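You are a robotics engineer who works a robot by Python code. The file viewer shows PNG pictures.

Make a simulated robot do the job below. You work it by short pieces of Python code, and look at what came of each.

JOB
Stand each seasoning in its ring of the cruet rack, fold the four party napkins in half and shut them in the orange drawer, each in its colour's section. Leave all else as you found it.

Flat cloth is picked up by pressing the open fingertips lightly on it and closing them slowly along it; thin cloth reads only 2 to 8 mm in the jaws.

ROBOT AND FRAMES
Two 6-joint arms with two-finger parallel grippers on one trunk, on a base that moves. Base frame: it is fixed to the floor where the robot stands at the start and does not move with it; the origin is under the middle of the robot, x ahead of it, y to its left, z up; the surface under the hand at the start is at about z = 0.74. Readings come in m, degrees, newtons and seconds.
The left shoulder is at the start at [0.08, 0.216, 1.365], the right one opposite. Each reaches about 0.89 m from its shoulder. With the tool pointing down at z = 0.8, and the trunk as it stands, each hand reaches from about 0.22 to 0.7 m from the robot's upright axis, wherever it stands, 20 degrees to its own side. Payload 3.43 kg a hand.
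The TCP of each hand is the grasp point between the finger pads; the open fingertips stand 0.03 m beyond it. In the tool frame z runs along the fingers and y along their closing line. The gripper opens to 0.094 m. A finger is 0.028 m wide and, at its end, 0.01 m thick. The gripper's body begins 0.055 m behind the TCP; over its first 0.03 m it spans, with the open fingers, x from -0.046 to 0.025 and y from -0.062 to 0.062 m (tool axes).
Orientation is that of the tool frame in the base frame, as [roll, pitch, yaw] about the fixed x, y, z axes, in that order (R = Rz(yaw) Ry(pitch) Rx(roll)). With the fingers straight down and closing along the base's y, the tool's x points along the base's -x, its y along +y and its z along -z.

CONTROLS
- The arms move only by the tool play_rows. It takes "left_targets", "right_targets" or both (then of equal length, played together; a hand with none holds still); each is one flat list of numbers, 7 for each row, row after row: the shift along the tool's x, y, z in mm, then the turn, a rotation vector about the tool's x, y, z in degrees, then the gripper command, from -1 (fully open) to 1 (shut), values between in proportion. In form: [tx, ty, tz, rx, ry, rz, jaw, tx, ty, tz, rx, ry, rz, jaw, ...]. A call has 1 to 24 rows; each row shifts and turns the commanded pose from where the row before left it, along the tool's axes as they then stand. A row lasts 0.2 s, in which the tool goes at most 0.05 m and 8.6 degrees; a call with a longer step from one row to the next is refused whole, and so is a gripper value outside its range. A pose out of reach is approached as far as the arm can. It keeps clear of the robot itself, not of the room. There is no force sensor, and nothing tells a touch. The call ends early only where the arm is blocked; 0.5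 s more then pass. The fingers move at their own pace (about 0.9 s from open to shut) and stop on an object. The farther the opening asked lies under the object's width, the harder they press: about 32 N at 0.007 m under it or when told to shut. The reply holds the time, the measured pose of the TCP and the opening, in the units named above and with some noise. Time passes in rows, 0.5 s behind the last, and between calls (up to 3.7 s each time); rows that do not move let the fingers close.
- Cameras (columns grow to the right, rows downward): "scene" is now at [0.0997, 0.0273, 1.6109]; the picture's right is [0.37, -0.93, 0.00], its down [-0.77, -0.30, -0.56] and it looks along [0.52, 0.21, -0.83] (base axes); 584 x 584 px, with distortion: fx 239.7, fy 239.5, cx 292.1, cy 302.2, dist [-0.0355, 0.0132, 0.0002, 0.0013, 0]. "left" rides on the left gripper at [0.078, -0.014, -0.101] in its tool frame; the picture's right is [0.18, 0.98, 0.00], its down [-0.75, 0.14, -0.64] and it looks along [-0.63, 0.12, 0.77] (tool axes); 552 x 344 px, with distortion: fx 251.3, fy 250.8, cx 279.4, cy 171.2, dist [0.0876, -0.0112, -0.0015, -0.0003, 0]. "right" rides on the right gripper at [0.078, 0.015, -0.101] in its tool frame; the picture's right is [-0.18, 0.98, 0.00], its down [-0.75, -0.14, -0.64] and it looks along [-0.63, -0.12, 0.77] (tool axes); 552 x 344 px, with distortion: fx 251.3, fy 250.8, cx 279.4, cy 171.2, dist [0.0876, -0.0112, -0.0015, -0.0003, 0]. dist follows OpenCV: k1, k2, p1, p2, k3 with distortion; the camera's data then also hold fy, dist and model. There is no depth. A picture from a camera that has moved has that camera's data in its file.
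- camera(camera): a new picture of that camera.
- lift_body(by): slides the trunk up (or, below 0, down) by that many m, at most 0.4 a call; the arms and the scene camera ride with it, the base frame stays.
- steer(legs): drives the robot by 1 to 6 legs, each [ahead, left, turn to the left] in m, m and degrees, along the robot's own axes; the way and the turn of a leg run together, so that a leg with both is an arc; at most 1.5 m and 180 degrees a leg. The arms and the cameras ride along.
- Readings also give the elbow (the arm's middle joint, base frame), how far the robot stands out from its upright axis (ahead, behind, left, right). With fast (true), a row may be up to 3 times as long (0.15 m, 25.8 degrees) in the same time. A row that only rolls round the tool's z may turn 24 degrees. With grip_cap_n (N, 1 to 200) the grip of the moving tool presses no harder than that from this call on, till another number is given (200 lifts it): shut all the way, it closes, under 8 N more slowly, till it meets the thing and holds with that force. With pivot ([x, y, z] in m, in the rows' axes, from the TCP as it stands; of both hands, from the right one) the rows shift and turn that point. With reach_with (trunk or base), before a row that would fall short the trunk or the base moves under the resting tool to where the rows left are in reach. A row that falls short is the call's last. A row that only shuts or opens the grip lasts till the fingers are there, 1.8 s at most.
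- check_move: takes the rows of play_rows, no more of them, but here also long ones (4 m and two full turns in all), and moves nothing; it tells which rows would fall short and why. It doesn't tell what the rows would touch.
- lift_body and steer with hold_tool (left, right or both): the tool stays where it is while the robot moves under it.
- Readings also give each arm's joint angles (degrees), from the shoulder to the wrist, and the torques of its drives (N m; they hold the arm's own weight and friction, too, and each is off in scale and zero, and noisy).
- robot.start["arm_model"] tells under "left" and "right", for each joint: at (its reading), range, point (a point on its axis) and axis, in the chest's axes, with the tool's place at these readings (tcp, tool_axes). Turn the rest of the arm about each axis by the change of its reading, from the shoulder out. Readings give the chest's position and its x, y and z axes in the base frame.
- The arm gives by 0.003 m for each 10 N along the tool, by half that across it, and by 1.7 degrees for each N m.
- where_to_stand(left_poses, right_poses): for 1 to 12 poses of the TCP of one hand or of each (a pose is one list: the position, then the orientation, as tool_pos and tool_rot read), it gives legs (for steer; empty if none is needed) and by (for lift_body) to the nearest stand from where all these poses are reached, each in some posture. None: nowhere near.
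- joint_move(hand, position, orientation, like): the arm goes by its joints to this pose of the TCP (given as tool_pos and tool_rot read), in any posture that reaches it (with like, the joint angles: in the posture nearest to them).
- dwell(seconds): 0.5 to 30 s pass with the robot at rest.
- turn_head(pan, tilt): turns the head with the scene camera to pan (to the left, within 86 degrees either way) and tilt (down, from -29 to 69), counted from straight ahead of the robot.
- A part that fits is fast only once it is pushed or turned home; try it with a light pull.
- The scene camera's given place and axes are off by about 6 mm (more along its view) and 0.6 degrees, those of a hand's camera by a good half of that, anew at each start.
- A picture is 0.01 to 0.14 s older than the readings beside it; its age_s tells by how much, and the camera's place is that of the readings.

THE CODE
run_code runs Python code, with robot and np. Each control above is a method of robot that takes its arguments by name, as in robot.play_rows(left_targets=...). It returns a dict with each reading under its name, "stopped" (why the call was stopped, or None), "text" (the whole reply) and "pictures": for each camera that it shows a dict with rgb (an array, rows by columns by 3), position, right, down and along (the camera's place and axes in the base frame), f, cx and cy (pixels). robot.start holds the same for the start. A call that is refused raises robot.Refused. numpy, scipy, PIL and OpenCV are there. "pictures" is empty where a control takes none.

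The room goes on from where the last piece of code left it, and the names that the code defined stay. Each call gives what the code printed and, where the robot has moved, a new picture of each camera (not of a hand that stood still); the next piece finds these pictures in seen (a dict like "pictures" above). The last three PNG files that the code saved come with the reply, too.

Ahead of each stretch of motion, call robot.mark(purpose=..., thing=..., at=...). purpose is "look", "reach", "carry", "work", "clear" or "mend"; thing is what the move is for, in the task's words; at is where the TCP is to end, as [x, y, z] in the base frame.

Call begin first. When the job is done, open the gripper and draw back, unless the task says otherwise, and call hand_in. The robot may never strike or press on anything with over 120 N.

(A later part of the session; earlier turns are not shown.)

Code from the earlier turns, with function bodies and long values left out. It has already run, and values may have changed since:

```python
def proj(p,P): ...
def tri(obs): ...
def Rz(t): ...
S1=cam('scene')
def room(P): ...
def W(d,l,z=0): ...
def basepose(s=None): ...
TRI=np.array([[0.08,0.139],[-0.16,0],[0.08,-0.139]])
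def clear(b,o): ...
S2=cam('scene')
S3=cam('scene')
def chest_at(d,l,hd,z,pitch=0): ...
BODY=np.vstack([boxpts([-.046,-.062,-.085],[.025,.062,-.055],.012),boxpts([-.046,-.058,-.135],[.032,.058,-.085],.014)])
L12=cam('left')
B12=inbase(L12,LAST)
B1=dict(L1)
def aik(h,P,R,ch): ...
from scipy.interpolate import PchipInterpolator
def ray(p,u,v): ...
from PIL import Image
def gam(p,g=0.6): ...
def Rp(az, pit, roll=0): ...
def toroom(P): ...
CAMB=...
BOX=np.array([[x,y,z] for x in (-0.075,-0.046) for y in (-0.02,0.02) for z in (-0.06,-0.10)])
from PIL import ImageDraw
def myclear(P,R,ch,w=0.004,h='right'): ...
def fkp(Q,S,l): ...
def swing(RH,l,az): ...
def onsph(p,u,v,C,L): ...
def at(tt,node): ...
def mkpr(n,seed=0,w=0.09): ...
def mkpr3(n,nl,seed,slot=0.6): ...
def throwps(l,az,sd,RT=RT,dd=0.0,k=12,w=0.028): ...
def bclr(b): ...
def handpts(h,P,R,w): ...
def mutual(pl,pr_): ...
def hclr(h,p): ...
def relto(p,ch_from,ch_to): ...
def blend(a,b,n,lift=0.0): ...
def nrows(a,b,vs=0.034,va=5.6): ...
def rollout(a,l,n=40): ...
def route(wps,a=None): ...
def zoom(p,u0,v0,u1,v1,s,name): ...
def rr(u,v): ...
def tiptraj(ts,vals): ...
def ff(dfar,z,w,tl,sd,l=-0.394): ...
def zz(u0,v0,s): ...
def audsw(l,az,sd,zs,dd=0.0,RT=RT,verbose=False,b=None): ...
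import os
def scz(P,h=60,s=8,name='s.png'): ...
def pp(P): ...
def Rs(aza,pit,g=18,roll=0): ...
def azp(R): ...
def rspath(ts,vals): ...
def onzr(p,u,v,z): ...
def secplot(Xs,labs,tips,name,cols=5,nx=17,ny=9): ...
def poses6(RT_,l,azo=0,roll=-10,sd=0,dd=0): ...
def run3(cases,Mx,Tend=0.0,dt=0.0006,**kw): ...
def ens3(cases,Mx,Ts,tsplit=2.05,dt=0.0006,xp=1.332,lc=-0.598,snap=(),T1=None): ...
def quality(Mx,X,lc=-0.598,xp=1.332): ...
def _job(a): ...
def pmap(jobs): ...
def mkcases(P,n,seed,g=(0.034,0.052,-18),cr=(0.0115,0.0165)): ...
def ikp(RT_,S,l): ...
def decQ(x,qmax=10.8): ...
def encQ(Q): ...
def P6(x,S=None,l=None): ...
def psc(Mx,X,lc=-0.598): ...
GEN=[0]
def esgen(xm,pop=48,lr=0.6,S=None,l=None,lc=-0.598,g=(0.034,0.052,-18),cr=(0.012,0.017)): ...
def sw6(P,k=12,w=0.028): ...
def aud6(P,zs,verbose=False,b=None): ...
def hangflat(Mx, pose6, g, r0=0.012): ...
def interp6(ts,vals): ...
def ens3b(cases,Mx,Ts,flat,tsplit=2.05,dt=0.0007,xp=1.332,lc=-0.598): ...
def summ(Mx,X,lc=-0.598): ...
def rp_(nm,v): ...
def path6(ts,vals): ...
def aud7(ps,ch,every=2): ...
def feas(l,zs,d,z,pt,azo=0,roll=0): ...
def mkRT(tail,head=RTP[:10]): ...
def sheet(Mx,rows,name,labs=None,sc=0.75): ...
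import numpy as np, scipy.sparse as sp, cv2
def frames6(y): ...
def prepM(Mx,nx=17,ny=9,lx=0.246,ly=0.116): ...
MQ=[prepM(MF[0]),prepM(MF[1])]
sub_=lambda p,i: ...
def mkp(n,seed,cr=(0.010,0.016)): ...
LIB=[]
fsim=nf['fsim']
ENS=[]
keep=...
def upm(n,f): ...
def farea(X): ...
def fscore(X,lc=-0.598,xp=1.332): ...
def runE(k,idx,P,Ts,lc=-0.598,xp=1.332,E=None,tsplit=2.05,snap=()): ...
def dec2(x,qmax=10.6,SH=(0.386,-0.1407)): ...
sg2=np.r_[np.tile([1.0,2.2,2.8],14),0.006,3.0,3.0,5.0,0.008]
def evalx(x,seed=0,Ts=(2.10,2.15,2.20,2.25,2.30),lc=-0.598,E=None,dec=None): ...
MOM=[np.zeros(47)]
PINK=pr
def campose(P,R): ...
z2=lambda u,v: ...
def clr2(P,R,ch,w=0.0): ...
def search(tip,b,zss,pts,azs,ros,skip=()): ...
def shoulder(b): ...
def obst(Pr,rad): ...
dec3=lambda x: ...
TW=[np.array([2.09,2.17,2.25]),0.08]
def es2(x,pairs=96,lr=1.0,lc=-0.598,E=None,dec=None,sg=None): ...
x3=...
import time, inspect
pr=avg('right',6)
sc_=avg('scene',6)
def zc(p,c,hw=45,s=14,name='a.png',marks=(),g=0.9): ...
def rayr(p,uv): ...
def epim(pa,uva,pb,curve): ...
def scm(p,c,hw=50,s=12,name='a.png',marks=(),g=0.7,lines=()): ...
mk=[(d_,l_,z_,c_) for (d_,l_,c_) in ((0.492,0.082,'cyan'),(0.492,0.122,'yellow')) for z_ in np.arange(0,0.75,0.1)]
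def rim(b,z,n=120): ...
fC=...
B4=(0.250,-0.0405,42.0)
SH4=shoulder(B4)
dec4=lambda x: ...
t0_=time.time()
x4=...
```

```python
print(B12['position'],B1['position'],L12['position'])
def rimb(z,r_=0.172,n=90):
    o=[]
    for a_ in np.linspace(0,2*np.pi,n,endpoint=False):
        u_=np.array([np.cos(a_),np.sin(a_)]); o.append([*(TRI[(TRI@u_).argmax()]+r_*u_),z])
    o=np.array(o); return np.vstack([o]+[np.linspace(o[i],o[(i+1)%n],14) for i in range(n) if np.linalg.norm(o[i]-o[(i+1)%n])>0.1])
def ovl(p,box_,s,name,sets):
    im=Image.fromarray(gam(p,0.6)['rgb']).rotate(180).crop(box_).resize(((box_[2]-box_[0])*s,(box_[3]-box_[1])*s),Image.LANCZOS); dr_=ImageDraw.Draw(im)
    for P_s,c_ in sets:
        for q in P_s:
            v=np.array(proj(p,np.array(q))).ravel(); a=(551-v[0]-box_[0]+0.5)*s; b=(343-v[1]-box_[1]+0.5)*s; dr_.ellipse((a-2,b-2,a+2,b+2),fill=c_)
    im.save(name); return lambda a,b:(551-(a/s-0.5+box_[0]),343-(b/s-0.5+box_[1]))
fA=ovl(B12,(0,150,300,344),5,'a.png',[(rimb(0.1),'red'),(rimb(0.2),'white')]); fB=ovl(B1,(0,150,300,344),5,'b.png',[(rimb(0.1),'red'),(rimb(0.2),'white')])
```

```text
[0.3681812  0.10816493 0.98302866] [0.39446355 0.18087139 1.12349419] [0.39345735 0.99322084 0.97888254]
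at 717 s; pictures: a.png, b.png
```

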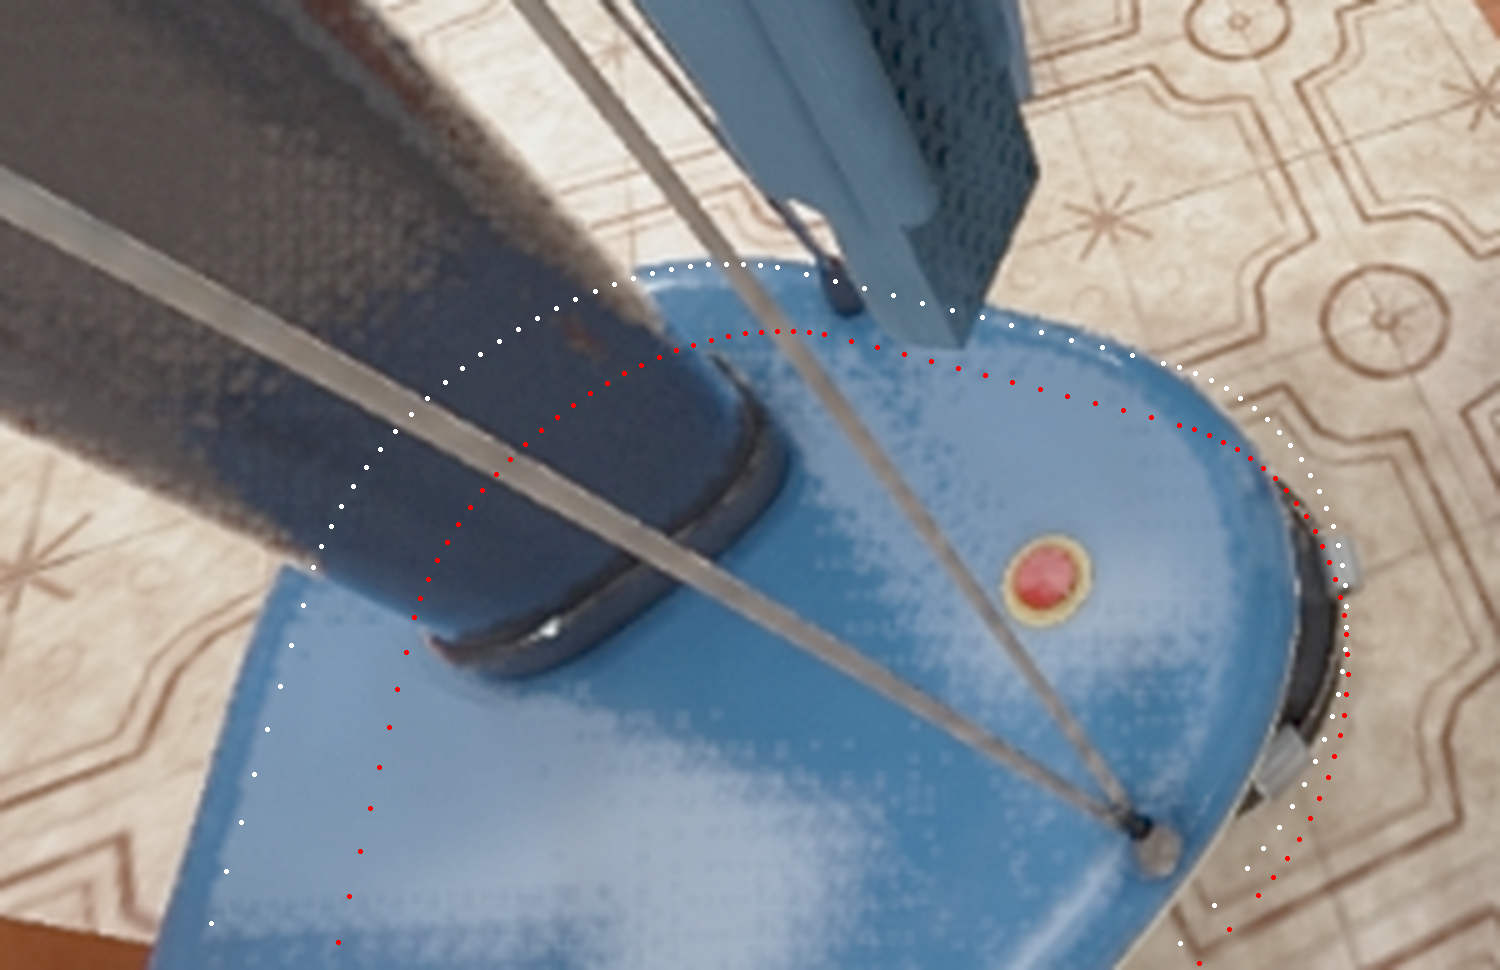

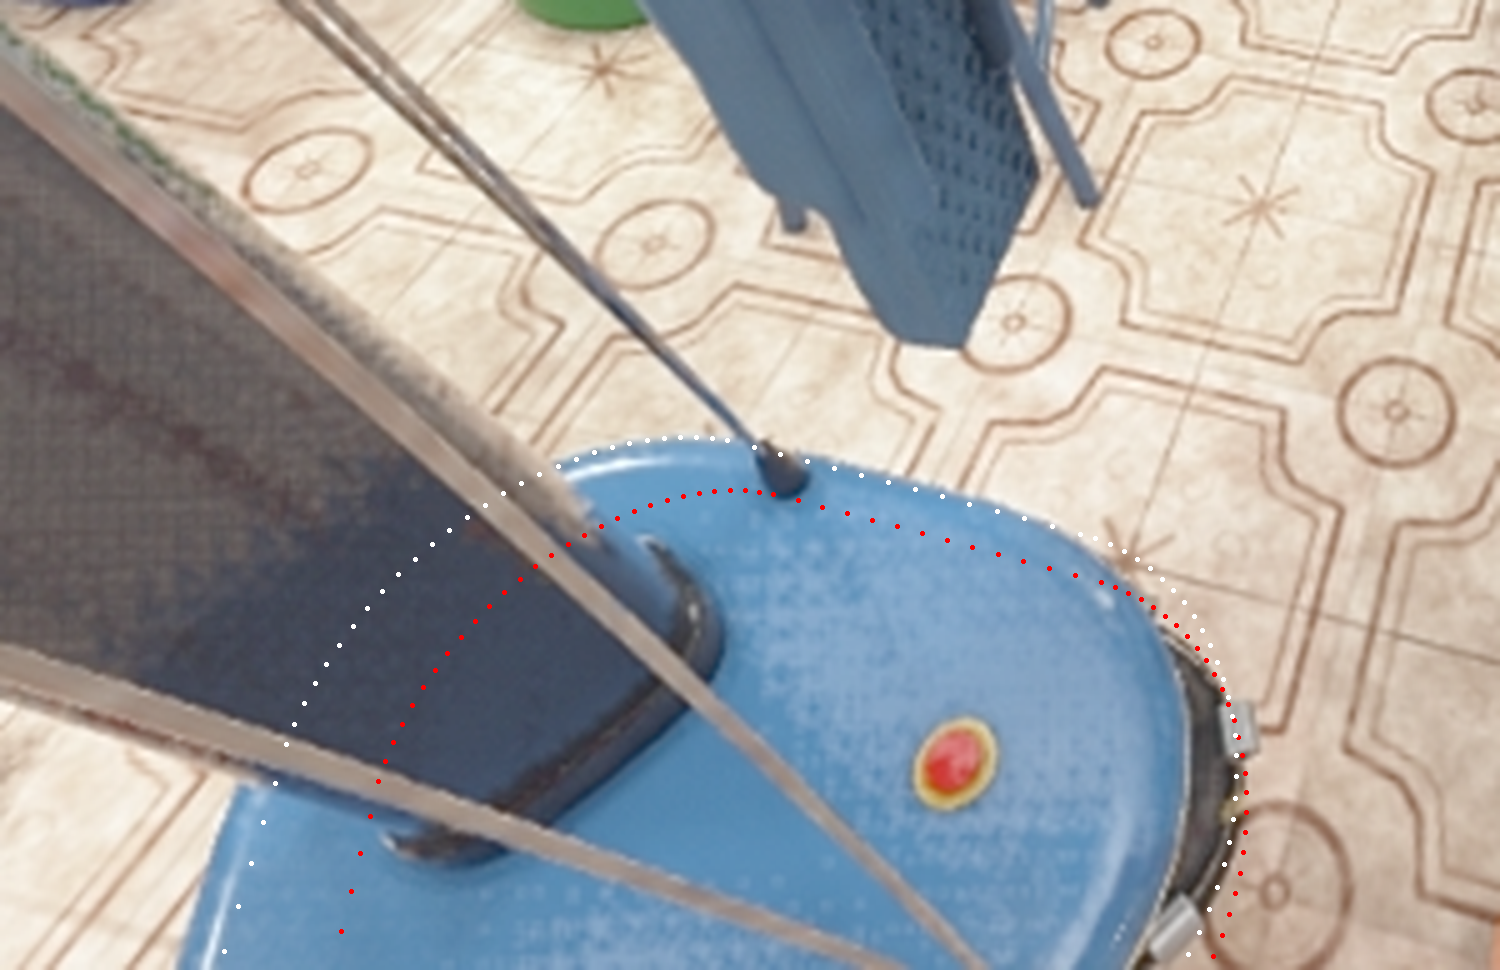

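```python
print('button',tri([(B12,*fA(1047,580)),(B1,*fB(956,763))]))
print('anchor rear',tri([(B12,*fA(845,298)),(B1,*fB(790,480))]))
print('mast foot',tri([(B12,*fA(428,632)),(B1,*fB(385,835))]))
# silhouettes -> intersections with planes z
def sil_z(p,uvs,z): 
    o=[]
    for uv_ in uvs:
        d_=ray(p,*uv_); o_=np.array(p['position']); o.append((o_+d_*(z-o_[2])/d_[2])[:2])
    return np.array(o)
def supp(P2d,ang): return P2d@np.array([np.cos(np.radians(ang)),np.sin(np.radians(ang))])
sA_={-120:[(281,565),(230,720),(150,960)],120:[(820,268),(985,303),(1080,330)],0:[(1235,812),(1180,890),(1117,965)]}
sB_={-120:[(237,785),(205,870),(180,960)],120:[(820,458),(900,475),(990,498)]}
for z_ in (0.05,0.1,0.15,0.2,0.24,0.28):
    o=[]
    for p_,f_,s_ in ((B12,fA,sA_),(B1,fB,sB_)):
        for a_,uv_ in s_.items(): o.append('%d:'%a_+str(np.round(supp(sil_z(p_,[f_(*q) for q in uv_],z_),a_),3)))
    b_=basepose(); P_=np.array([room(np.r_[q,z_])[:2] for q in sil_z(sc_,[fC(*q) for q in [(880,622),(780,740),(680,875),(580,1035),(480,1205)]],z_)]); P_=(P_-b_[:2])@Rz(np.radians(b_[2]))[:2,:2]
    print(z_,' '.join(o),'head',np.round(P_[:,0],3),np.round(P_[:,1],2))
```

```text
button (array([0.08258737, 0.14568219, 0.26502376]), [array([-0., -0.]), array([0., 0.])])
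anchor rear (array([-0.16289795,  0.16028295,  0.25092345]), [array([-0.5, -0.1]), array([0.4, 0.1])])
mast foot (array([-0.06924856, -0.07019666,  0.34847854]), [array([-0., -0.]), array([ 0., -0.])])
0.05 -120:[0.374 0.377 0.381] 120:[0.326 0.331 0.328] 0:[0.201 0.209 0.211] -120:[0.375 0.378 0.376] 120:[0.305 0.308 0.309] head [0.262 0.271 0.275 0.274 0.272] [-0.15 -0.09 -0.04  0.02  0.07]
0.1 -120:[0.339 0.342 0.345] 120:[0.304 0.308 0.306] 0:[0.21  0.217 0.219] -120:[0.341 0.344 0.342] 120:[0.289 0.292 0.293] head [0.255 0.263 0.268 0.267 0.265] [-0.15 -0.09 -0.04  0.02  0.07]
0.15 -120:[0.304 0.307 0.31 ] 120:[0.281 0.286 0.283] 0:[0.219 0.226 0.228] -120:[0.307 0.31  0.308] 120:[0.273 0.276 0.276] head [0.248 0.256 0.26  0.259 0.257] [-0.14 -0.09 -0.04  0.01  0.06]
0.2 -120:[0.269 0.272 0.275] 120:[0.259 0.263 0.261] 0:[0.228 0.234 0.236] -120:[0.273 0.276 0.274] 120:[0.257 0.259 0.26 ] head [0.241 0.249 0.253 0.252 0.25 ] [-0.14 -0.09 -0.04  0.01  0.06]
0.24 -120:[0.241 0.244 0.246] 120:[0.241 0.245 0.243] 0:[0.235 0.241 0.243] -120:[0.246 0.249 0.247] 120:[0.244 0.246 0.247] head [0.236 0.243 0.247 0.246 0.244] [-0.14 -0.09 -0.04  0.01  0.05]
0.28 -120:[0.213 0.216 0.218] 120:[0.223 0.227 0.225] 0:[0.243 0.248 0.25 ] -120:[0.219 0.222 0.22 ] 120:[0.231 0.233 0.234] head [0.23  0.237 0.241 0.24  0.238] [-0.13 -0.09 -0.04  0.    0.05]
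at 717 s; pictures: none, as the robot has not moved
```

```python
def plane_(p,f_,q1_,q2_):
    n_=np.cross(ray(p,*f_(*q1_)),ray(p,*f_(*q2_))); n_/=np.linalg.norm(n_); return n_,n_@np.array(p['position'])
for nm_,(a_,b_) in {'rod1':(((1090,797),(0,190)),((860,960),(0,665))),'rod2':(((1105,790),(525,0)),((965,960),(0,70)))}.items():
    n1,c1=plane_(B12,fA,*a_); n2,c2=plane_(B1,fB,*b_); print(nm_,'angle',np.degrees(np.arccos(abs(n1@n2))))
    for z_ in (0.25,0.5,0.75,1.0,1.3): print('  ',z_,np.round(np.linalg.solve(np.array([n1[:2],n2[:2]]),[c1-n1[2]*z_,c2-n2[2]*z_]),3))
print(sil_z(B12,[fA(1155,850)],0.25))
im=Image.fromarray(gam(S3,0.7)['rgb']).resize((1168,1168),Image.BICUBIC); im.save('a.png')
```

```text
rod1 angle 9.942585645550594
   0.25 [0.251 0.125]
   0.5 [0.185 0.082]
   0.75 [0.118 0.04 ]
   1.0 [ 0.052 -0.002]
   1.3 [-0.027 -0.053]
rod2 angle 12.096045404605508
   0.25 [0.221 0.106]
   0.5 [0.172 0.11 ]
   0.75 [0.123 0.113]
   1.0 [0.073 0.116]
   1.3 [0.014 0.12 ]
[[0.22138147 0.10956638]]
at 717 s; pictures: a.png
```

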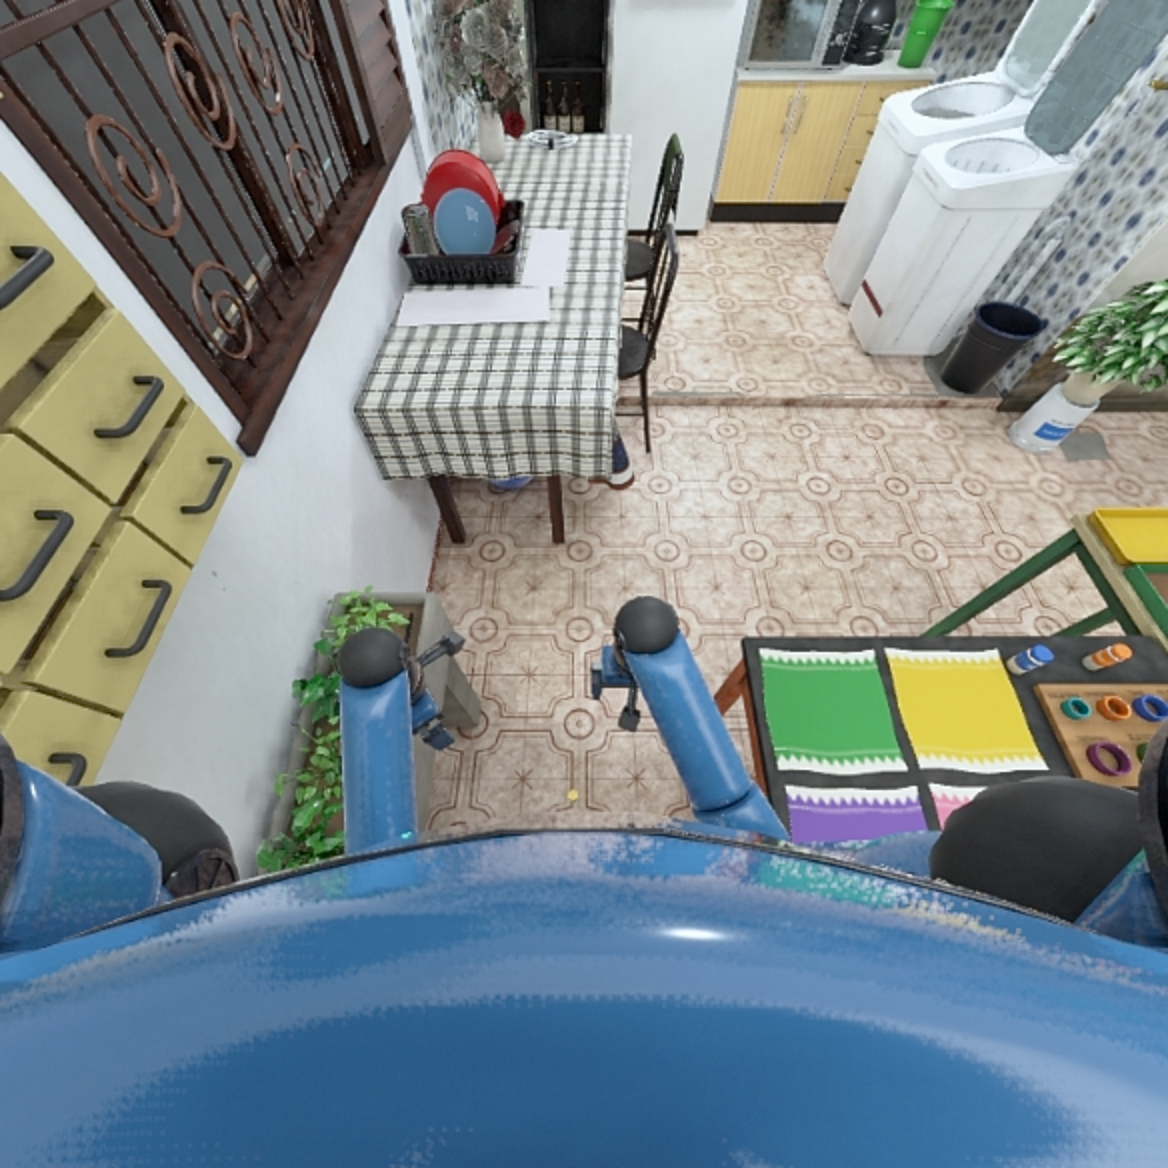

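```python
def trueclr(b):
    # true flat sides 0.246, legs as seen
    return {k:round(float(clear(np.array(b,float),o)+0.006),4) for k,o in (('black',(0.496,0.082)),('red',(0.367,-0.286)),('red2',(0.411,-0.286)))}
B5=(0.265,-0.0455,42.0); SH5=shoulder(B5); print(SH5,trueclr(B5),trueclr(B4))
def feasmap(b,l_,zs,ds,zz_,ro=0,w=0.006,azos=(-8,0,8,16),cm=0.006):
    ch=chest_at(*b,zs); S_=shoulder(b); print('l',l_,'zs',zs,'   ',' '.join('%9.3f'%d_ for d_ in ds))
    for z_ in zz_:
        row=[]
        for d_ in ds:
            okp=[]
            for pt in range(0,76,3):
                az0_=np.degrees(np.arctan2(l_-S_[1],d_-S_[0]))
                for ao in azos:
                    R=Rp(az0_+ao,pt,ro); P=W(d_,l_,z_)-0.03*R[:,2]
                    if np.delete(aik('right',P,R,ch)[1],2).min()<0.5: continue
                    c=myclear(P,R,ch,w)
                    if c[1]>cm and c[3]>0.003: okp.append(pt); break
            row.append('%4d..%-3d'%(min(okp),max(okp)) if okp else '    -    ')
        print('   z %.3f        '%z_,' '.join(row))
t0_=time.time()
for zs in (1.05,1.08):
    feasmap(B5,-0.58,zs,(1.11,1.125,1.14,1.16,1.18,1.20,1.22),(0.93,0.89,0.86,0.83,0.80,0.785,0.77,0.755),azos=(0,8))
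    feasmap(B5,-0.41,zs,(1.11,1.125,1.14,1.16,1.2,1.24,1.27,1.29),(0.93,0.89,0.86,0.83,0.80,0.785,0.77,0.755,0.74),azos=(0,8))
print(time.time()-t0_)
```

```text
[ 0.46863443 -0.15239972] {'black': 0.011, 'red': 0.0102, 'red2': 0.0193} {'black': 0.0188, 'red': 0.0182, 'red2': 0.0273}
l -0.58 zs 1.05         1.110     1.125     1.140     1.160     1.180     1.200     1.220
   z 0.930           30..57    27..54    24..48    18..45    12..39     3..30     0..21 
   z 0.890           36..57    33..54    30..51    24..45    18..39    12..30     0..21 
   z 0.860           39..57    36..54    33..51    27..45    21..39    15..30      -    
   z 0.830           42..57    39..54    36..51    30..45    27..36    18..27      -    
   z 0.800           45..57    42..54    39..48    33..42    33..36      -         -    
   z 0.785             -         -       42..48    42..42      -         -         -    
   z 0.770             -         -         -         -         -         -         -    
   z 0.755             -         -         -         -         -         -         -    
l -0.41 zs 1.05         1.110     1.125     1.140     1.160     1.200     1.240     1.270     1.290
   z 0.930           45..75    42..72    39..69    36..66    27..54    18..45     6..33     0..24 
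   z 0.890           51..75    48..75    45..72    42..66    33..57    24..45    12..33     0..24 
   z 0.860           57..75    54..75    51..72    45..66    39..57    27..45    15..33     6..21 
   z 0.830           60..75    57..75    54..72    51..66    42..57    30..45    18..30      -    
   z 0.800           63..75    60..75    57..72    54..66    45..57    33..42    21..27      -    
   z 0.785             -       63..75    60..72    54..66    45..54    36..42    24..24      -    
   z 0.770             -       75..75    60..72    57..66    48..54    36..39      -         -    
   z 0.755             -         -       63..69    60..66    54..54    36..39      -         -    
   z 0.740             -         -       69..69      -         -         -         -         -    
l -0.58 zs 1.08         1.110     1.125     1.140     1.160     1.180     1.200     1.220
   z 0.930           24..57    21..54    15..51     9..45     0..39     0..30     0..21 
   z 0.890           30..57    27..54    21..51    15..45     9..39     0..30      -    
   z 0.860           33..57    30..54    27..51    21..45    12..36     3..27      -    
   z 0.830           36..57    33..54    30..48    24..42    15..36    12..21      -    
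   z 0.800           39..57    36..51    33..48    33..42      -         -         -    
   z 0.785             -         -       42..48      -         -         -         -    
   z 0.770             -         -         -         -         -         -         -    
   z 0.755             -         -         -         -         -         -         -    
l -0.41 zs 1.08         1.110     1.125     1.140     1.160     1.200     1.240     1.270     1.290
   z 0.930           39..75    39..75    36..69    30..66    21..57     9..45     0..33     0..24 
   z 0.890           48..75    45..75    42..72    36..66    27..57    15..45     0..33     6..21 
   z 0.860           51..75    48..75    45..72    42..66    33..57    18..45     0..30      -    
   z 0.830           54..75    54..75    48..72    45..66    36..57    21..42     6..27      -    
   z 0.800           60..75    57..75    54..72    48..66    39..54    24..39      -         -    
   z 0.785             -       60..75    54..69    51..66    39..54    27..39      -         -    
   z 0.770             -       75..75    57..69    51..66    45..54    30..36      -         -    
   z 0.755             -         -       63..69    60..63      -         -         -         -    
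   z 0.740             -         -       69..69      -         -         -         -         -    
50.94901990890503
at 717 s; pictures: none, as the robot has not moved
```

```python
def runL(k,idx,P,trel,lc,xp=1.332,E=None,snap=(),tend=0.9):
    p2,X0,y0=(E or ENS)[k]; p=sub_(p2,idx); n=len(idx); da=np.radians(P[:,0,3]-y0[3]); c_,s_=np.cos(da).astype(np.float32),np.sin(da).astype(np.float32)
    R0=X0[:,:,idx]-y0[:3].astype(np.float32)[None,:,None]; X=np.stack([c_*R0[:,0]-s_*R0[:,1],s_*R0[:,0]+c_*R0[:,1],R0[:,2]],1)+P[:,0,:3].T.astype(np.float32)[None]
    y=P[:,0].copy(); y[:,4:]=y0[4:]
    a=fsim(MQ[k],k,P,p,-0.7,0,st=(X,np.zeros_like(X),y,np.zeros_like(y)),kx=7.0,coll=False)
    return fsim(MQ[k],k,P,p,0,trel+tend,st=a['st'],trel=np.full(n,trel),lc=lc,xp=xp,xb=xp-0.302,snap=snap)
def layP(ts,wp,l_,SH,azo=0,ro=0,sd=0,hold=3):
    t_=np.arange(0,ts[-1]+0.01,0.2); Y=PchipInterpolator(ts,np.array(wp,float))(t_); Y=np.vstack([Y]+[Y[-1]]*hold)
    L_=l_+(Y[:,0]-1.13)*np.tan(np.radians(sd))
    return np.c_[Y[:,0],L_,Y[:,1],np.degrees(np.arctan2(L_-SH[1],Y[:,0]-SH[0]))+azo,Y[:,2],np.full(len(Y),ro)]
def evL(P,lc,n=24,snap=(),xp=1.332):
    o=[];XS_=[];cs_=[]
    for k in (0,1):
        c=runL(k,np.arange(n),np.tile(P,(n,1,1)),0.2*(len(P)-1),lc,xp=xp,snap=snap); o.append(np.stack(fscore(c['X'],lc,xp),1)); XS_.append(c['X']); cs_.append(c)
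    o=np.concatenate(o); X=np.concatenate(XS_,1); G=X.reshape(17,9,-1,3)
    print('p %.2f area %.2f (10%% %.2f) l %.3f yaw %.1f out %.2f far %.3f near %.3f top %.3f'%(o[:,0].mean(),o[:,1].mean(),np.percentile(o[:,1],10),o[:,2].mean(),np.median(o[:,3]),(o[:,4]>0.01).mean(),G[-1,:,:,0].mean(),G[0,:,:,0].mean(),np.median(X[...,2].max(0))))
    return X,cs_
t0_=time.time()
PY=layP([0,0.4,1.0,1.6,2.0],[(1.285,0.95,15),(1.288,0.895,20),(1.23,0.835,35),(1.16,0.795,50),(1.135,0.785,57)],-0.41,SH5)
X_,cs_=evL(PY,-0.418,snap=(0,0.5,1.1,1.7,2.55)); print(time.time()-t0_)
```

```text
p 0.50 area 0.63 (10% 0.46) l -0.403 yaw 2.4 out 0.00 far 1.282 near 1.086 top 0.692
10.640106201171875
at 717 s; pictures: none, as the robot has not moved
```

```python
from PIL import ImageDraw
def drawL(rows,name,lc,labs=None,sc=1.0):
    # each item: (153,3); top view above side view
    Wd_,Ht=230,300; im=Image.new('RGB',(Wd_*len(rows[0]),Ht*len(rows)),'white'); dr_=ImageDraw.Draw(im); s=620
    for r_i,r_ in enumerate(rows):
        for c_i,X in enumerate(r_):
            G=np.nan_to_num(X).reshape(17,9,3); ox,oy=c_i*Wd_,r_i*Ht
            T1=lambda p:(ox+(p[0]-1.0)*s,oy+60-(p[1]-lc)*s); T2=lambda p:(ox+(p[0]-1.0)*s,oy+Ht-5-(p[2]-0.67)*s)
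            dr_.rectangle([T1((1.03,lc+0.088)),T1((1.332,lc-0.088))],outline='orange'); dr_.line([T1((1.09,lc+0.088)),T1((1.09,lc-0.088))],fill='gray')
            dr_.line([T2((1.03,0,0.671)),T2((1.332,0,0.671)),T2((1.332,0,0.755))],fill='orange'); dr_.rectangle([T2((1.0,0,0.79)),T2((1.09,0,0.76))],fill='gray')
            qs_=[(G[i:i+2,j:j+2].reshape(4,3)[[0,1,3,2]],i,j) for i in range(16) for j in range(8)]
            for T_,key in ((T1,lambda q:q[0][:,2].mean()),(T2,lambda q:-q[0][:,1].mean())):
                for q,i,j in sorted(qs_,key=key):
                    n_=np.cross(q[2]-q[0],q[3]-q[1]); up_=n_[2]>0; col=(255-i*9,120+j*12,120) if up_ else (90,120+j*12,255-i*9)
                    dr_.polygon([T_(p) for p in q],fill=col,outline=(60,60,60))
    im.resize((int(im.size[0]*sc),int(im.size[1]*sc))).save(name)
def showL(cs_,lc,name='a.png',ids=((0,0),(0,1),(1,2),(1,3))):
    drawL([[cs_[k]['snaps'][t_][:,i] for t_ in sorted(cs_[k]['snaps'])]+[cs_[k]['X'][:,i]] for k,i in ids],name,lc)
showL(cs_,-0.418)
```

```text
at 717 s; pictures: a.png
```

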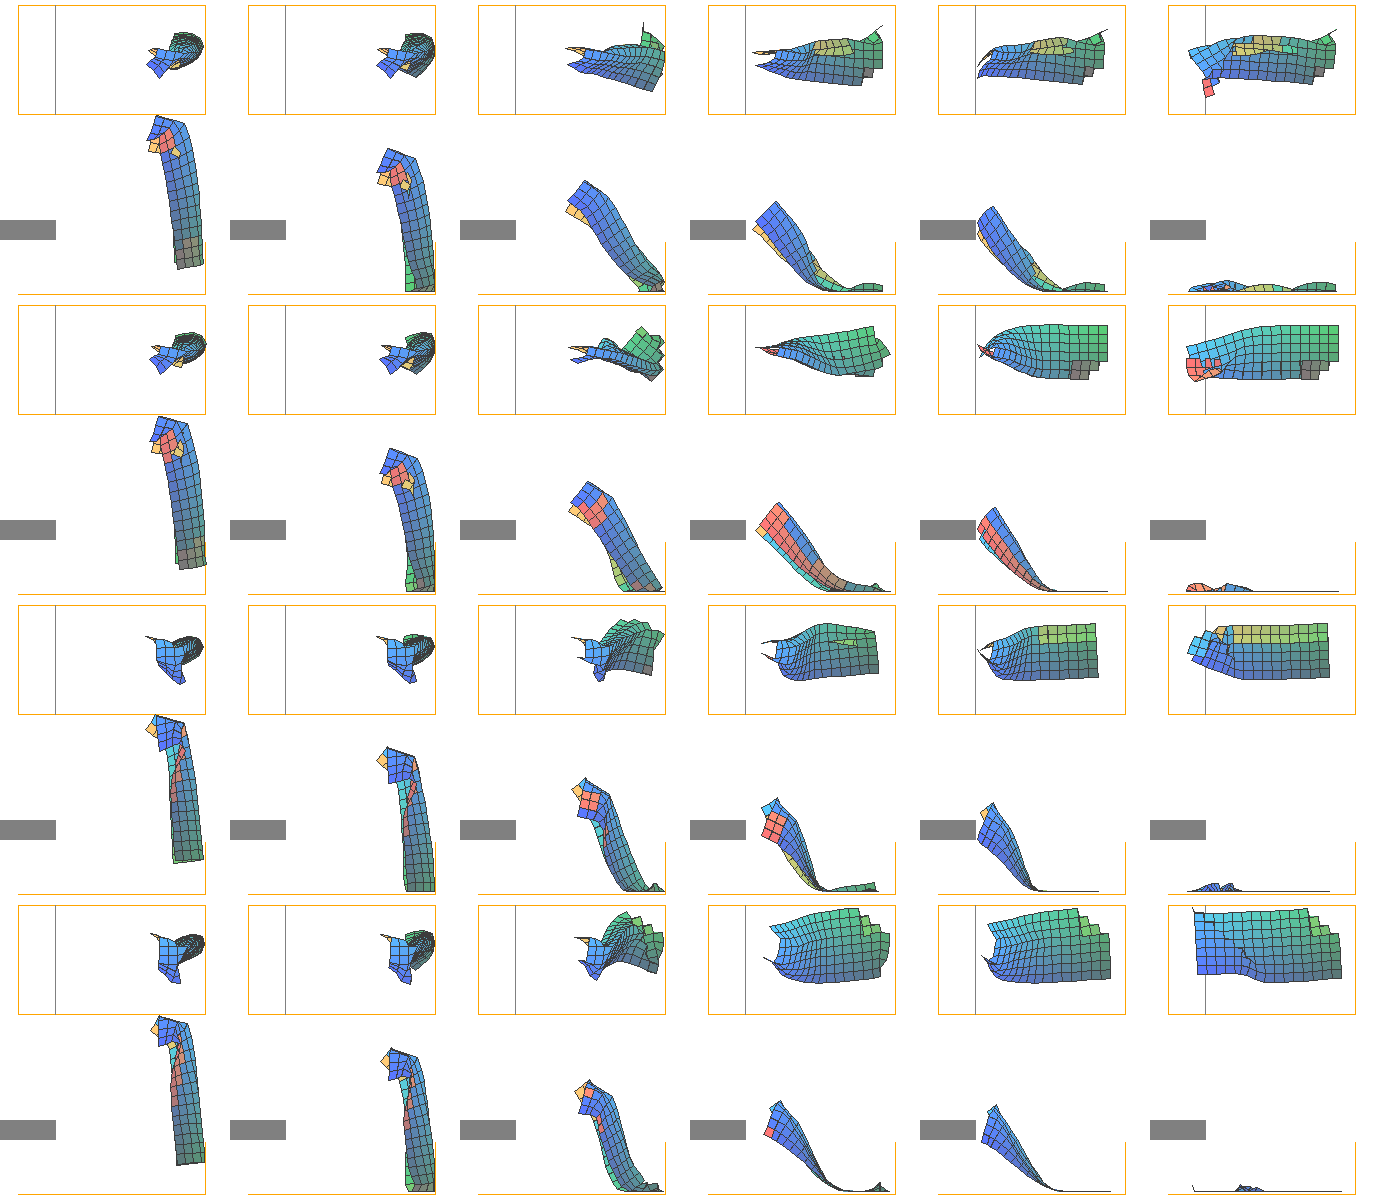

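```python
import pickle
def par2(fa_,fb_):
    pid=os.fork()
    if pid==0:
        try:
            import io,contextlib
            buf=io.StringIO()
            with contextlib.redirect_stdout(buf): o=fb_()
            pickle.dump((o,buf.getvalue()),open('/tmp/_child.pkl','wb'))
        finally: os._exit(0)
    a=fa_(); os.waitpid(pid,0); b,txt=pickle.load(open('/tmp/_child.pkl','rb')); os.remove('/tmp/_child.pkl'); print('\n|',txt); return a,b
try:
    t0_=time.time(); print(par2(lambda:evL(PY,-0.418,n=8)[0].shape,lambda:evL(PY,-0.418,n=8)[0].shape),time.time()-t0_)
except Exception as e: print(repr(e))
t0_=time.time(); evL(PY,-0.418,n=8); print(time.time()-t0_)
```

```text
p 0.48 area 0.63 (10% 0.48) l -0.403 yaw 1.4 out 0.00 far 1.287 near 1.082 top 0.689

| p 0.48 area 0.63 (10% 0.48) l -0.403 yaw 1.4 out 0.00 far 1.287 near 1.082 top 0.689

((153, 16, 3), (153, 16, 3)) 8.18137812614441
p 0.48 area 0.63 (10% 0.48) l -0.403 yaw 1.4 out 0.00 far 1.287 near 1.082 top 0.689
7.038105487823486
at 717 s; pictures: none, as the robot has not moved
```

```python
def mkdec(b,ze_min=0.872,cm=0.015):
    SH=shoulder(b)
    def dec(x,qmax=10.6):
        Q=x[:42].reshape(14,3).copy(); l0,sd,azo,ro,zs=x[42:47]; lim=np.array([9.5,qmax,qmax]); Q[0]=np.clip(Q[0],[-8,51,-112],[120,144,-12])
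        for i in range(1,14): Q[i]=np.clip(np.clip(Q[i],Q[i-1]-lim,Q[i-1]+lim),[-8,51,-112],[120,144,-12])
        S=np.array([SH[0],SH[1],zs]); l=np.full(14,l0)
        for _ in range(3): R_,ze,az=fkp(Q,S,l); l=l0+(R_[:,0]-1.11)*np.tan(np.radians(sd))
        P=np.c_[R_[:,0],l,R_[:,1],az+azo,R_[:,2],np.full(14,ro)]
        pen=np.maximum(ze_min-ze,0).sum()*10+np.maximum(np.linalg.norm(np.diff(P[:,:3],axis=0),axis=1)-0.14,0).sum()*5+max(abs(azo)-12,0)*0.02+max(1.04-zs,0)*10
        low=np.where(P[:,2]<0.93)[0]
        if len(low):
            ch=chest_at(*b,zs)
            for i in low:
                R=Rp(*P[i,3:]); c=myclear(W(*P[i,:3])-0.03*R[:,2],R,ch,0.028); pen+=6*(max(cm-c[1],0)+max(cm-c[3],0))
                if P[i,0]<1.11: pen+=6*max(0.82-P[i,2],0)
            pen+=6*np.maximum(0.76-P[:,2],0).sum()
        return P,pen,Q
    return dec
def runE(k,idx,P,Ts,lc=-0.598,xp=1.332,E=None,tsplit=2.05,snap=()):
    p2,X0,y0=(E or ENS)[k]; p=sub_(p2,idx); n=len(idx); da=np.radians(P[:,0,3]-y0[3]); c_,s_=np.cos(da).astype(np.float32),np.sin(da).astype(np.float32)
    R0=X0[:,:,idx]-y0[:3].astype(np.float32)[None,:,None]; X=np.stack([c_*R0[:,0]-s_*R0[:,1],s_*R0[:,0]+c_*R0[:,1],R0[:,2]],1)+P[:,0,:3].T.astype(np.float32)[None]
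    y=P[:,0].copy(); y[:,4:]=y0[4:]
    a=fsim(MQ[k],k,P,p,-0.6,0,st=(X,np.zeros_like(X),y,np.zeros_like(y)),kx=7.0,coll=False)
    b=fsim(MQ[k],k,P,p,0,tsplit,st=a['st'],coll=True,bott=True,lc=lc,xp=xp,xb=xp-0.302,snap=[s for s in snap if s<tsplit-0.01]); nT=Ts.shape[1]; X,V,y,yd=b['st']; ii=np.repeat(np.arange(n),nT); p3=sub_(p,ii)
    c=fsim(MQ[k],k,P[ii],p3,b['t'],Ts.max()+0.72,st=(X[:,:,ii],V[:,:,ii],y[ii],yd[ii]),trel=Ts.ravel()+2/p3['om'],lc=lc,xp=xp,xb=xp-0.302,snap=[s for s in snap if s>=tsplit-0.01])
    c['snaps'].update({t_:v[:,ii] for t_,v in b['snaps'].items()})
    return c['X'],b['hit'],c
def mkx(rows,l0,SH,zs,sd=0,azo=0,ro=-5):
    Q=ikp(np.array(rows,float),np.array([SH[0],SH[1],zs]),l0); return np.r_[Q.ravel(),l0,sd,azo,ro,zs]
def esrun(x,dec,lc,tmax,mom=None,g0=0,lr=1.0,pairs=96,sg=None):
    MOM[0]=np.zeros(len(x)) if mom is None else mom; GEN[0]+=g0; t0=time.time(); n=0
    while time.time()-t0<tmax*(1-1/(n+1.0) if n else 1): x=es2(x,pairs=pairs,lr=lr,lc=lc,dec=dec,sg=sg); n+=1
    return x,MOM[0]
dec5=mkdec(B5)
P4=dec4(x4)[0]
xYa=mkx(P4[:,[0,2,4]],-0.41,SH5,1.12,ro=-10)
rowsH=[(1.15,1.06,35),(1.19,1.06,32),(1.22,1.07,28),(1.18,1.08,32),(1.14,1.06,38),(1.18,1.06,34),(1.235,1.01,30),(1.24,0.98,28),(1.22,0.89,36),(1.17,0.83,45),(1.15,0.81,50),(1.14,0.80,54),(1.135,0.80,55),(1.135,0.80,55)]
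xYb=mkx(rowsH,-0.41,SH5,1.10,ro=-10)
for x_ in (xYa,xYb): print(np.round(dec5(x_)[0][:,[0,2,4]].T,3),dec5(x_)[1])
(xYa,mYa),(xYb,mYb)=par2(lambda:esrun(xYa,dec5,-0.418,500),lambda:esrun(xYb,dec5,-0.418,500,g0=1000))
```

```text
[[ 1.05   1.093  1.126  1.104  1.063  1.066  1.117  1.097  1.06   1.069
   1.105  1.135  1.116  1.098]
 [ 1.125  1.135  1.156  1.189  1.202  1.27   1.216  1.179  1.13   1.127
   1.055  1.094  0.976  0.978]
 [36.822 31.751 26.026 24.087 25.202 17.611 20.805 27.043 35.044 40.169
  41.487 31.168 43.701 46.085]] 0.0
[[ 1.15   1.19   1.22   1.181  1.14   1.18   1.218  1.237  1.22   1.17
   1.15   1.14   1.135  1.135]
 [ 1.06   1.06   1.07   1.082  1.06   1.06   0.999  0.974  0.89   0.83
   0.81   0.8    0.8    0.8  ]
 [35.    32.    28.    31.401 37.901 34.    35.168 29.534 36.    45.
  50.    54.    55.    55.   ]] 0.10494633237189659
0.67 0.68 0.67 0.68 0.67 0.67 0.68 0.71 0.69 0.72 0.70 0.71 0.68 0.72 0.69 0.72 0.67 0.73 0.68 0.71 0.70 0.73 0.70 0.70 0.72 
| 0.04 0.30 0.33 0.34 0.37 0.40 0.42 0.49 0.47 0.49 0.47 0.53 0.50 0.55 0.49 0.57
at 717 s; pictures: none, as the robot has not moved
```

```python
rowsS=P4[:,[0,2,4]]+np.array([0.02,-0.04,18]); xYc=mkx(rowsS,-0.41,SH5,1.16,ro=-8); print(np.round(dec5(xYc)[0][:,[0,2,4]].T,3),dec5(xYc)[1])
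(xYc,mYc),(xYb,mYb)=par2(lambda:esrun(xYc,dec5,-0.418,520,lr=1.3),lambda:esrun(xYb,dec5,-0.418,520,mom=mYb,g0=1000,lr=1.3))
for x_ in (xYa,xYb,xYc): print(np.round(dec5(x_)[0][:,[0,2,4]].T,3),dec5(x_)[1],np.round(x_[42:],3))
```

```text
[[ 1.088  1.113  1.146  1.124  1.083  1.086  1.137  1.117  1.087  1.104
   1.125  1.155  1.136  1.118]
 [ 1.085  1.095  1.116  1.149  1.162  1.23   1.176  1.139  1.095  1.083
   1.015  1.054  0.936  0.938]
 [52.443 49.751 44.026 42.087 43.202 35.611 38.805 45.043 51.132 57.354
  59.487 49.168 61.701 64.085]] 0.0
0.53 0.63 0.65 0.68 0.67 0.73 0.71 0.71 0.70 0.73 0.73 0.72 0.72 0.70 0.74 0.70 0.74 0.71 0.72 0.74 0.70 0.72 0.74 0.73 0.77 0.73 0.75 0.69 0.73 0.73 0.76 0.76 0.74 
| 0.58 0.49 0.55 0.52 0.56 0.55 0.61 0.55 0.59 0.55 0.62 0.52 0.59 0.54 0.60 0.56 0.61 0.53 0.65 0.58 0.62 0.58 
[[ 1.047  1.092  1.129  1.107  1.064  1.069  1.121  1.099  1.061  1.069
   1.105  1.132  1.115  1.099]
 [ 1.141  1.141  1.155  1.189  1.202  1.264  1.203  1.165  1.114  1.114
   1.056  1.103  0.982  0.994]
 [33.17  30.902 26.481 23.808 24.468 17.678 22.077 29.107 36.808 41.605
  40.753 29.223 41.79  42.166]] 0.0 [ -0.418  -2.603  -0.625 -21.337   1.121]
[[ 1.147  1.186  1.217  1.19   1.151  1.186  1.222  1.239  1.217  1.186
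   1.191  1.168  1.137  1.133]
 [ 1.131  1.152  1.145  1.102  1.058  1.06   1.002  0.953  0.838  0.805
   0.822  0.813  0.828  0.848]
 [28.467 22.343 21.105 30.674 39.577 36.322 37.138 33.912 43.328 47.341
  44.935 52.425 57.418 55.126]] 0.0 [ -0.409  -0.52   -4.38  -22.01    1.12 ]
[[ 1.082  1.114  1.154  1.136  1.095  1.095  1.143  1.124  1.081  1.1
   1.136  1.146  1.121  1.105]
 [ 1.112  1.126  1.153  1.171  1.163  1.238  1.216  1.169  1.092  1.092
   1.061  1.095  0.978  0.977]
 [49.362 43.953 37.433 37.175 40.664 33.487 31.772 38.081 50.672 55.347
  51.817 45.598 60.609 63.848]] 0.0 [ -0.419  -1.476  -2.811 -21.548   1.164]
at 717 s; pictures: none, as the robot has not moved
```

```python
print(ENS[0][2],ENS[0][1].shape,type(LIB),keep if np.size(keep)<20 else np.shape(keep),MQ[0]['u'].min(0),MQ[0]['u'].max(0))
oa,ob=par2(lambda:evalx(xYc,dec=dec5,lc=-0.418,Ts=(2.08,2.15,2.22,2.29,2.35)),lambda:evalx(xYa,dec=dec5,lc=-0.418,Ts=(2.08,2.15,2.22,2.29,2.35)))
PA={k:np.r_[ENS[0][0][k],ENS[1][0][k]] for k in ENS[0][0]}; A_=np.c_[np.array([(PA[k]-PA[k].mean())/PA[k].std() for k in PA]).T,np.r_[np.zeros(len(ENS[0][0]['c'])),np.ones(len(ENS[1][0]['c']))]-0.5,np.ones(len(PA['c']))]
for o_ in (oa,ob):
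    w_=np.linalg.lstsq(A_,o_[...,0].mean(1),rcond=None)[0]; print(dict(zip(list(PA)+['diag','mean'],np.round(w_,3).tolist())))
```

```text
[  1.02        -0.58         1.105      -34.71817388  32.
   0.        ] (153, 3, 100) <class 'list'> (100,) [0. 0.] [0.246 0.116]
p [0.8  0.81 0.89 0.88 0.37] area [0.84 0.86 0.92 0.89 0.59] l -0.417+-0.010 yaw -1.4 out 0.01 hit 0.000

| p [0.72 0.75 0.82 0.86 0.38] area [0.8  0.83 0.88 0.89 0.61] l -0.419+-0.010 yaw -5.8 out 0.02 hit 0.003

{'c': 0.052, 'mu': -0.025, 'om': 0.007, 'k1': 0.011, 'k2': -0.011, 'muf': -0.001, 'bd': 0.009, 'ga': -0.011, 'gx': -0.005, 'gy': 0.004, 'ext': -0.003, 'hw': 0.003, 'diag': 0.011, 'mean': 0.751}
{'c': 0.062, 'mu': -0.033, 'om': -0.006, 'k1': 0.081, 'k2': 0.064, 'muf': -0.002, 'bd': 0.01, 'ga': -0.033, 'gx': -0.005, 'gy': -0.0, 'ext': -0.001, 'hw': 0.005, 'diag': 0.004, 'mean': 0.707}
at 717 s; pictures: none, as the robot has not moved
```

```python
PYc=dec5(xYc)[0]
rows_=0.5*(PYc[:,[0,2,4]]+dec5(xYa)[0][:,[0,2,4]])
xP=mkx(rows_,-0.59,SH5,1.12,sd=-3,azo=3,ro=-18); xG=mkx(PYc[:,[0,2,4]],-0.06,SH5,1.2,sd=0,azo=-5,ro=-20)
for x_ in (xP,xG): print(np.round(dec5(x_)[0][:,[0,2,4]].T,3),dec5(x_)[1])
(xP,mP),(xG,mG)=par2(lambda:esrun(xP,dec5,-0.598,510,lr=1.2),lambda:esrun(xG,dec5,-0.058,510,g0=1000,lr=1.2))
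for x_ in (xP,xG): print(np.round(dec5(x_)[0][:,[0,2,4]].T,3),dec5(x_)[1],np.round(x_[42:],3))
```

```text
[[ 1.066  1.103  1.14   1.121  1.081  1.083  1.132  1.112  1.073  1.085
   1.12   1.138  1.118  1.102]
 [ 1.126  1.133  1.154  1.18   1.182  1.251  1.21   1.167  1.103  1.103
   1.058  1.099  0.98   0.985]
 [41.266 37.427 31.957 30.491 32.566 25.583 26.924 33.594 43.74  48.476
  46.285 37.41  51.2   53.007]] 0.0
[[ 1.099  1.114  1.154  1.136  1.096  1.095  1.143  1.124  1.095  1.118
   1.136  1.146  1.121  1.105]
 [ 1.11   1.126  1.153  1.171  1.165  1.238  1.215  1.169  1.092  1.091
   1.061  1.095  0.978  0.977]
 [46.775 43.953 37.433 37.175 40.264 33.41  32.081 38.081 48.237 52.86
  51.817 45.598 60.609 63.848]] 0.0
0.70 0.70 0.71 0.72 0.68 0.71 0.65 0.72 0.70 0.72 0.69 0.71 0.71 0.72 0.71 0.74 0.71 0.71 0.73 0.74 0.72 0.75 0.73 0.74 
| 0.54 0.63 0.63 0.62 0.66 0.63 0.66 0.64 0.68 0.67 0.67 0.67 0.68 0.67 0.69 0.69 0.67 0.68 0.68 0.68 0.67 0.67 0.69 0.67 0.68 
[[ 1.063  1.097  1.137  1.126  1.086  1.087  1.133  1.113  1.075  1.079
   1.119  1.139  1.12   1.103]
 [ 1.12   1.147  1.168  1.179  1.158  1.223  1.204  1.171  1.115  1.125
   1.077  1.106  0.989  0.986]
 [41.908 35.616 29.869 29.046 34.982 29.663 27.432 32.249 41.64  47.43
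  45.458 36.384 49.506 52.336]] 0.0 [ -0.59   -4.902   5.534 -19.409   1.114]
[[ 1.096  1.121  1.157  1.133  1.091  1.091  1.144  1.137  1.096  1.116
   1.147  1.152  1.125  1.101]
 [ 1.125  1.143  1.171  1.183  1.178  1.25   1.218  1.174  1.089  1.09
   1.074  1.119  1.005  1.   ]
 [43.545 38.931 32.225 33.543 37.243 30.77  31.406 35.631 47.849 51.207
  45.721 38.882 55.635 60.873]] 0.0 [ -0.07    5.46  -10.492 -20.825   1.195]
at 717 s; pictures: none, as the robot has not moved
```

```python
def Rpin(az,pt):
    z=Rp(az,pt,0)[:,2]; Lh=W(0,1,0)-W(0,0,0); y=Lh-(Lh@z)*z; y/=np.linalg.norm(y); x=np.cross(y,z)
    if x[2]<0: x,y=-x,-y
    return np.c_[x,y,z]
def edgeclr(tip,R,w,de=1.09,ze=0.789):
    # signed distance of finger/body boxes from the table's far top edge (dense)
    P=W(*tip)-0.03*R[:,2]; pts_=[]
    for s in (1,-1):
        for z0,z1,t_,hx in ((0.008,0.03,.010,.014),(-.04,0.008,.019,.014),(-.055,-.04,.023,.016)):
            pts_+= [[x_,s*y_,z_] for x_ in (-hx,hx) for y_ in (w/2,w/2+t_) for z_ in np.arange(z0,z1+1e-4,0.001)]
    pts_+=[[x_,y_,z_] for x_ in (-0.046,0.025) for y_ in (-0.062,0.062) for z_ in np.arange(-0.12,-0.0549,0.002)]
    Q=toroom(P+np.array(pts_)@R.T); a=Q[:,0]-de; b=Q[:,2]-ze
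    return np.where((a>0)&(b>0),np.hypot(a,b),np.maximum(a,b)).min()
ch=chest_at(*B5,1.062); out=[]
for s_ in (0.035,0.045,0.055):
  out=[]
  for az in range(-50,-19,3):
    for pt in range(44,60,1):
        R=Rpin(az,pt); sl=np.arctan(np.tan(np.radians(pt))/np.cos(np.radians(az))); sd_=np.array([np.cos(sl),0,-np.sin(sl)]); nd=np.array([np.sin(sl),0,np.cos(sl)])
        zr=room(R[:,2]+W(0,0,0))-room(W(0,0,0)); c0=np.array([1.09,0,0.789])+0.025*sd_+0.0155*nd; c0[1]=-0.586
        tp_=c0+zr*(s_-0.025)/(zr@sd_); P=W(*tp_)-0.03*R[:,2]; mg,o,ft,q=clr2(P,R,ch,0.045)
        if o is None: continue
        k=min(o,key=o.get); out.append((round(np.degrees(sl),1),az,pt,round(float(mg),1),k,round(float(o[k]),3),round(float(edgeclr(tp_,R,0.045)),4),np.round(tp_,3).tolist()))
  print(s_); 
  for o in sorted([o for o in out if o[5]>0.004],reverse=True)[:4]: print('  ',o)
```

```text
0.035
0.045
0.055
at 717 s; pictures: none, as the robot has not moved
```

```python
for o in sorted(out,reverse=True)[:12]: print(o)
R=Rpin(-34,52); print(np.round(R,2),np.round(Rp(-34,52,-90),2)); print(CAMB.min(0),CAMB.max(0),BOX.min(0),BOX.max(0),BODY.min(0),BODY.max(0))
```

```text
[[ 0.72  0.32  0.61]
 [ 0.43 -0.9  -0.03]
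 [ 0.54  0.29 -0.79]] [[ 0.79 -0.05  0.61]
 [-0.04 -1.   -0.03]
 [ 0.62 -0.   -0.79]]
[ 0.03  -0.007 -0.15 ] [ 0.1    0.037 -0.086] [-0.075 -0.02  -0.1  ] [-0.046  0.02  -0.06 ] [-0.046 -0.062 -0.135] [ 0.032  0.062 -0.055]
at 717 s; pictures: none, as the robot has not moved
```

```python
for az,pt in ((-34,52),(-34,46),(-40,48),(-28,50)):
    R=Rpin(az,pt); tp_=(1.12,-0.596,0.768); P=W(*tp_)-0.03*R[:,2]; q,m=aik('right',P,R,ch); print(az,pt,np.round(q,1),np.round(m,1))
print(room(R[:,2]+W(0,0,0))-room(W(0,0,0)),ch)
```

```text
-34 52 [ 76.3  58.2   0.   47.5   0.2 -67.7 151.7] [ 30.7  65.8  99.   -0.8 163.8  47.3  20.3]
-34 46 [ 76.3  52.9   0.   55.2   0.2 -64.1 153.8] [ 30.7  64.4  99.    6.9 163.8  50.9  18.2]
-40 48 [ 74.8  54.8   0.   52.5  -5.3 -65.6 155.6] [ 32.2  66.3  99.    4.2 158.7  49.4  16.4]
-28 50 [ 77.7  56.6   0.   49.8   5.4 -66.8 149.8] [ 29.3  67.4  99.    1.5 158.6  48.2  22.2]
[ 0.5675 -0.3018 -0.766 ] (array([0.25041304, 0.09792118, 1.062     ]), array([[ 0.29070219, -0.95681358,  0.        ],
       [ 0.95681358,  0.29070219,  0.        ],
       [ 0.        ,  0.        ,  1.        ]]))
at 717 s; pictures: none, as the robot has not moved
```

```python
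def pinchc(ch,s_,azs=range(-46,-25,3),pts=range(40,60),l0=-0.586,n0=0.0155,w=0.045):
  out=[]
  for az in azs:
    for pt in pts:
        R=Rpin(az,pt); sl=np.arctan(np.tan(np.radians(pt))/np.cos(np.radians(az))); sd_=np.array([np.cos(sl),0,-np.sin(sl)]); nd=np.array([np.sin(sl),0,np.cos(sl)])
        zr=room(R[:,2]+W(0,0,0))-room(W(0,0,0)); c0=np.array([1.09,0,0.789])+0.025*sd_+n0*nd; c0[1]=l0
        tp_=c0+zr*(s_-0.025)/(zr@sd_); P=W(*tp_)-0.03*R[:,2]; mg,o,ft,q=clr2(P,R,ch,w)
        if o is None: continue
        k=min(o,key=o.get); out.append((round(float(np.degrees(sl)),1),az,pt,round(float(mg),1),k,round(float(o[k]),3),round(float(edgeclr(tp_,R,w)),4),np.round(tp_,3).tolist()))
  return sorted(out,reverse=True)
for s_ in (0.03,0.04,0.05):
    print(s_)
    for o in pinchc(ch,s_)[:5]: print('  ',o)
```

```text
0.03
   (60.6, -46, 51, 1.7, 'table', 0.006, 0.0013, [1.118, -0.589, 0.77])
   (60.3, -43, 52, 1.2, 'table', 0.007, 0.0015, [1.118, -0.588, 0.771])
   (59.8, -46, 50, 2.9, 'table', 0.004, -0.0002, [1.118, -0.589, 0.771])
   (59.4, -43, 51, 2.5, 'table', 0.005, 0.0015, [1.119, -0.588, 0.771])
   (59.1, -40, 52, 1.8, 'table', 0.007, 0.0015, [1.119, -0.588, 0.771])
0.04
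   (58.0, -46, 48, 0.7, 'table', 0.0, -0.0115, [1.124, -0.594, 0.763])
   (57.6, -43, 49, 0.5, 'table', 0.0, -0.0086, [1.125, -0.594, 0.764])
   (57.1, -46, 47, 1.8, 'table', 0.0, -0.0128, [1.125, -0.594, 0.764])
   (56.6, -43, 48, 1.7, 'table', 0.0, -0.0099, [1.125, -0.594, 0.764])
   (56.3, -40, 49, 1.2, 'table', 0.0, -0.0071, [1.125, -0.593, 0.764])
0.05
   (52.9, -43, 44, 0.7, 'table', 0.0, -0.0214, [1.133, -0.6, 0.758])
   (52.5, -40, 45, 0.7, 'table', 0.0, -0.0198, [1.133, -0.599, 0.759])
   (52.3, -46, 42, 1.2, 'table', 0.0, -0.0216, [1.133, -0.602, 0.759])
   (51.9, -43, 43, 1.6, 'table', 0.0, -0.0211, [1.133, -0.6, 0.759])
   (51.6, -40, 44, 1.6, 'table', 0.0, -0.0208, [1.133, -0.599, 0.759])
at 717 s; pictures: none, as the robot has not moved
```

```python
fB=zc(pr,(1.19,-0.59,0.69),hw=58,s=11,name='b.png',g=1.3); fA=zc(PINK,(1.21,-0.58,0.68),hw=58,s=11,name='a.png',g=1.3)
print({k:(v.shape if hasattr(v,'shape') else v) for k,v in MQ[0].items()})
```

```text
{'u': (153, 2), 'T': (256, 3), 'E': (408, 2), 'L0': (408,), 'm': (153,), 'Q': (153, 153), 'Qf': (153, 153), 'D': (408, 153), 'Dt': (153, 408), 'NX': 17, 'NY': 9, 'hx': 0.015375, 'hy': 0.0145, 'mi': (153, 1, 1), 'Qs': (153, 153)}
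at 717 s; pictures: b.png, a.png
```

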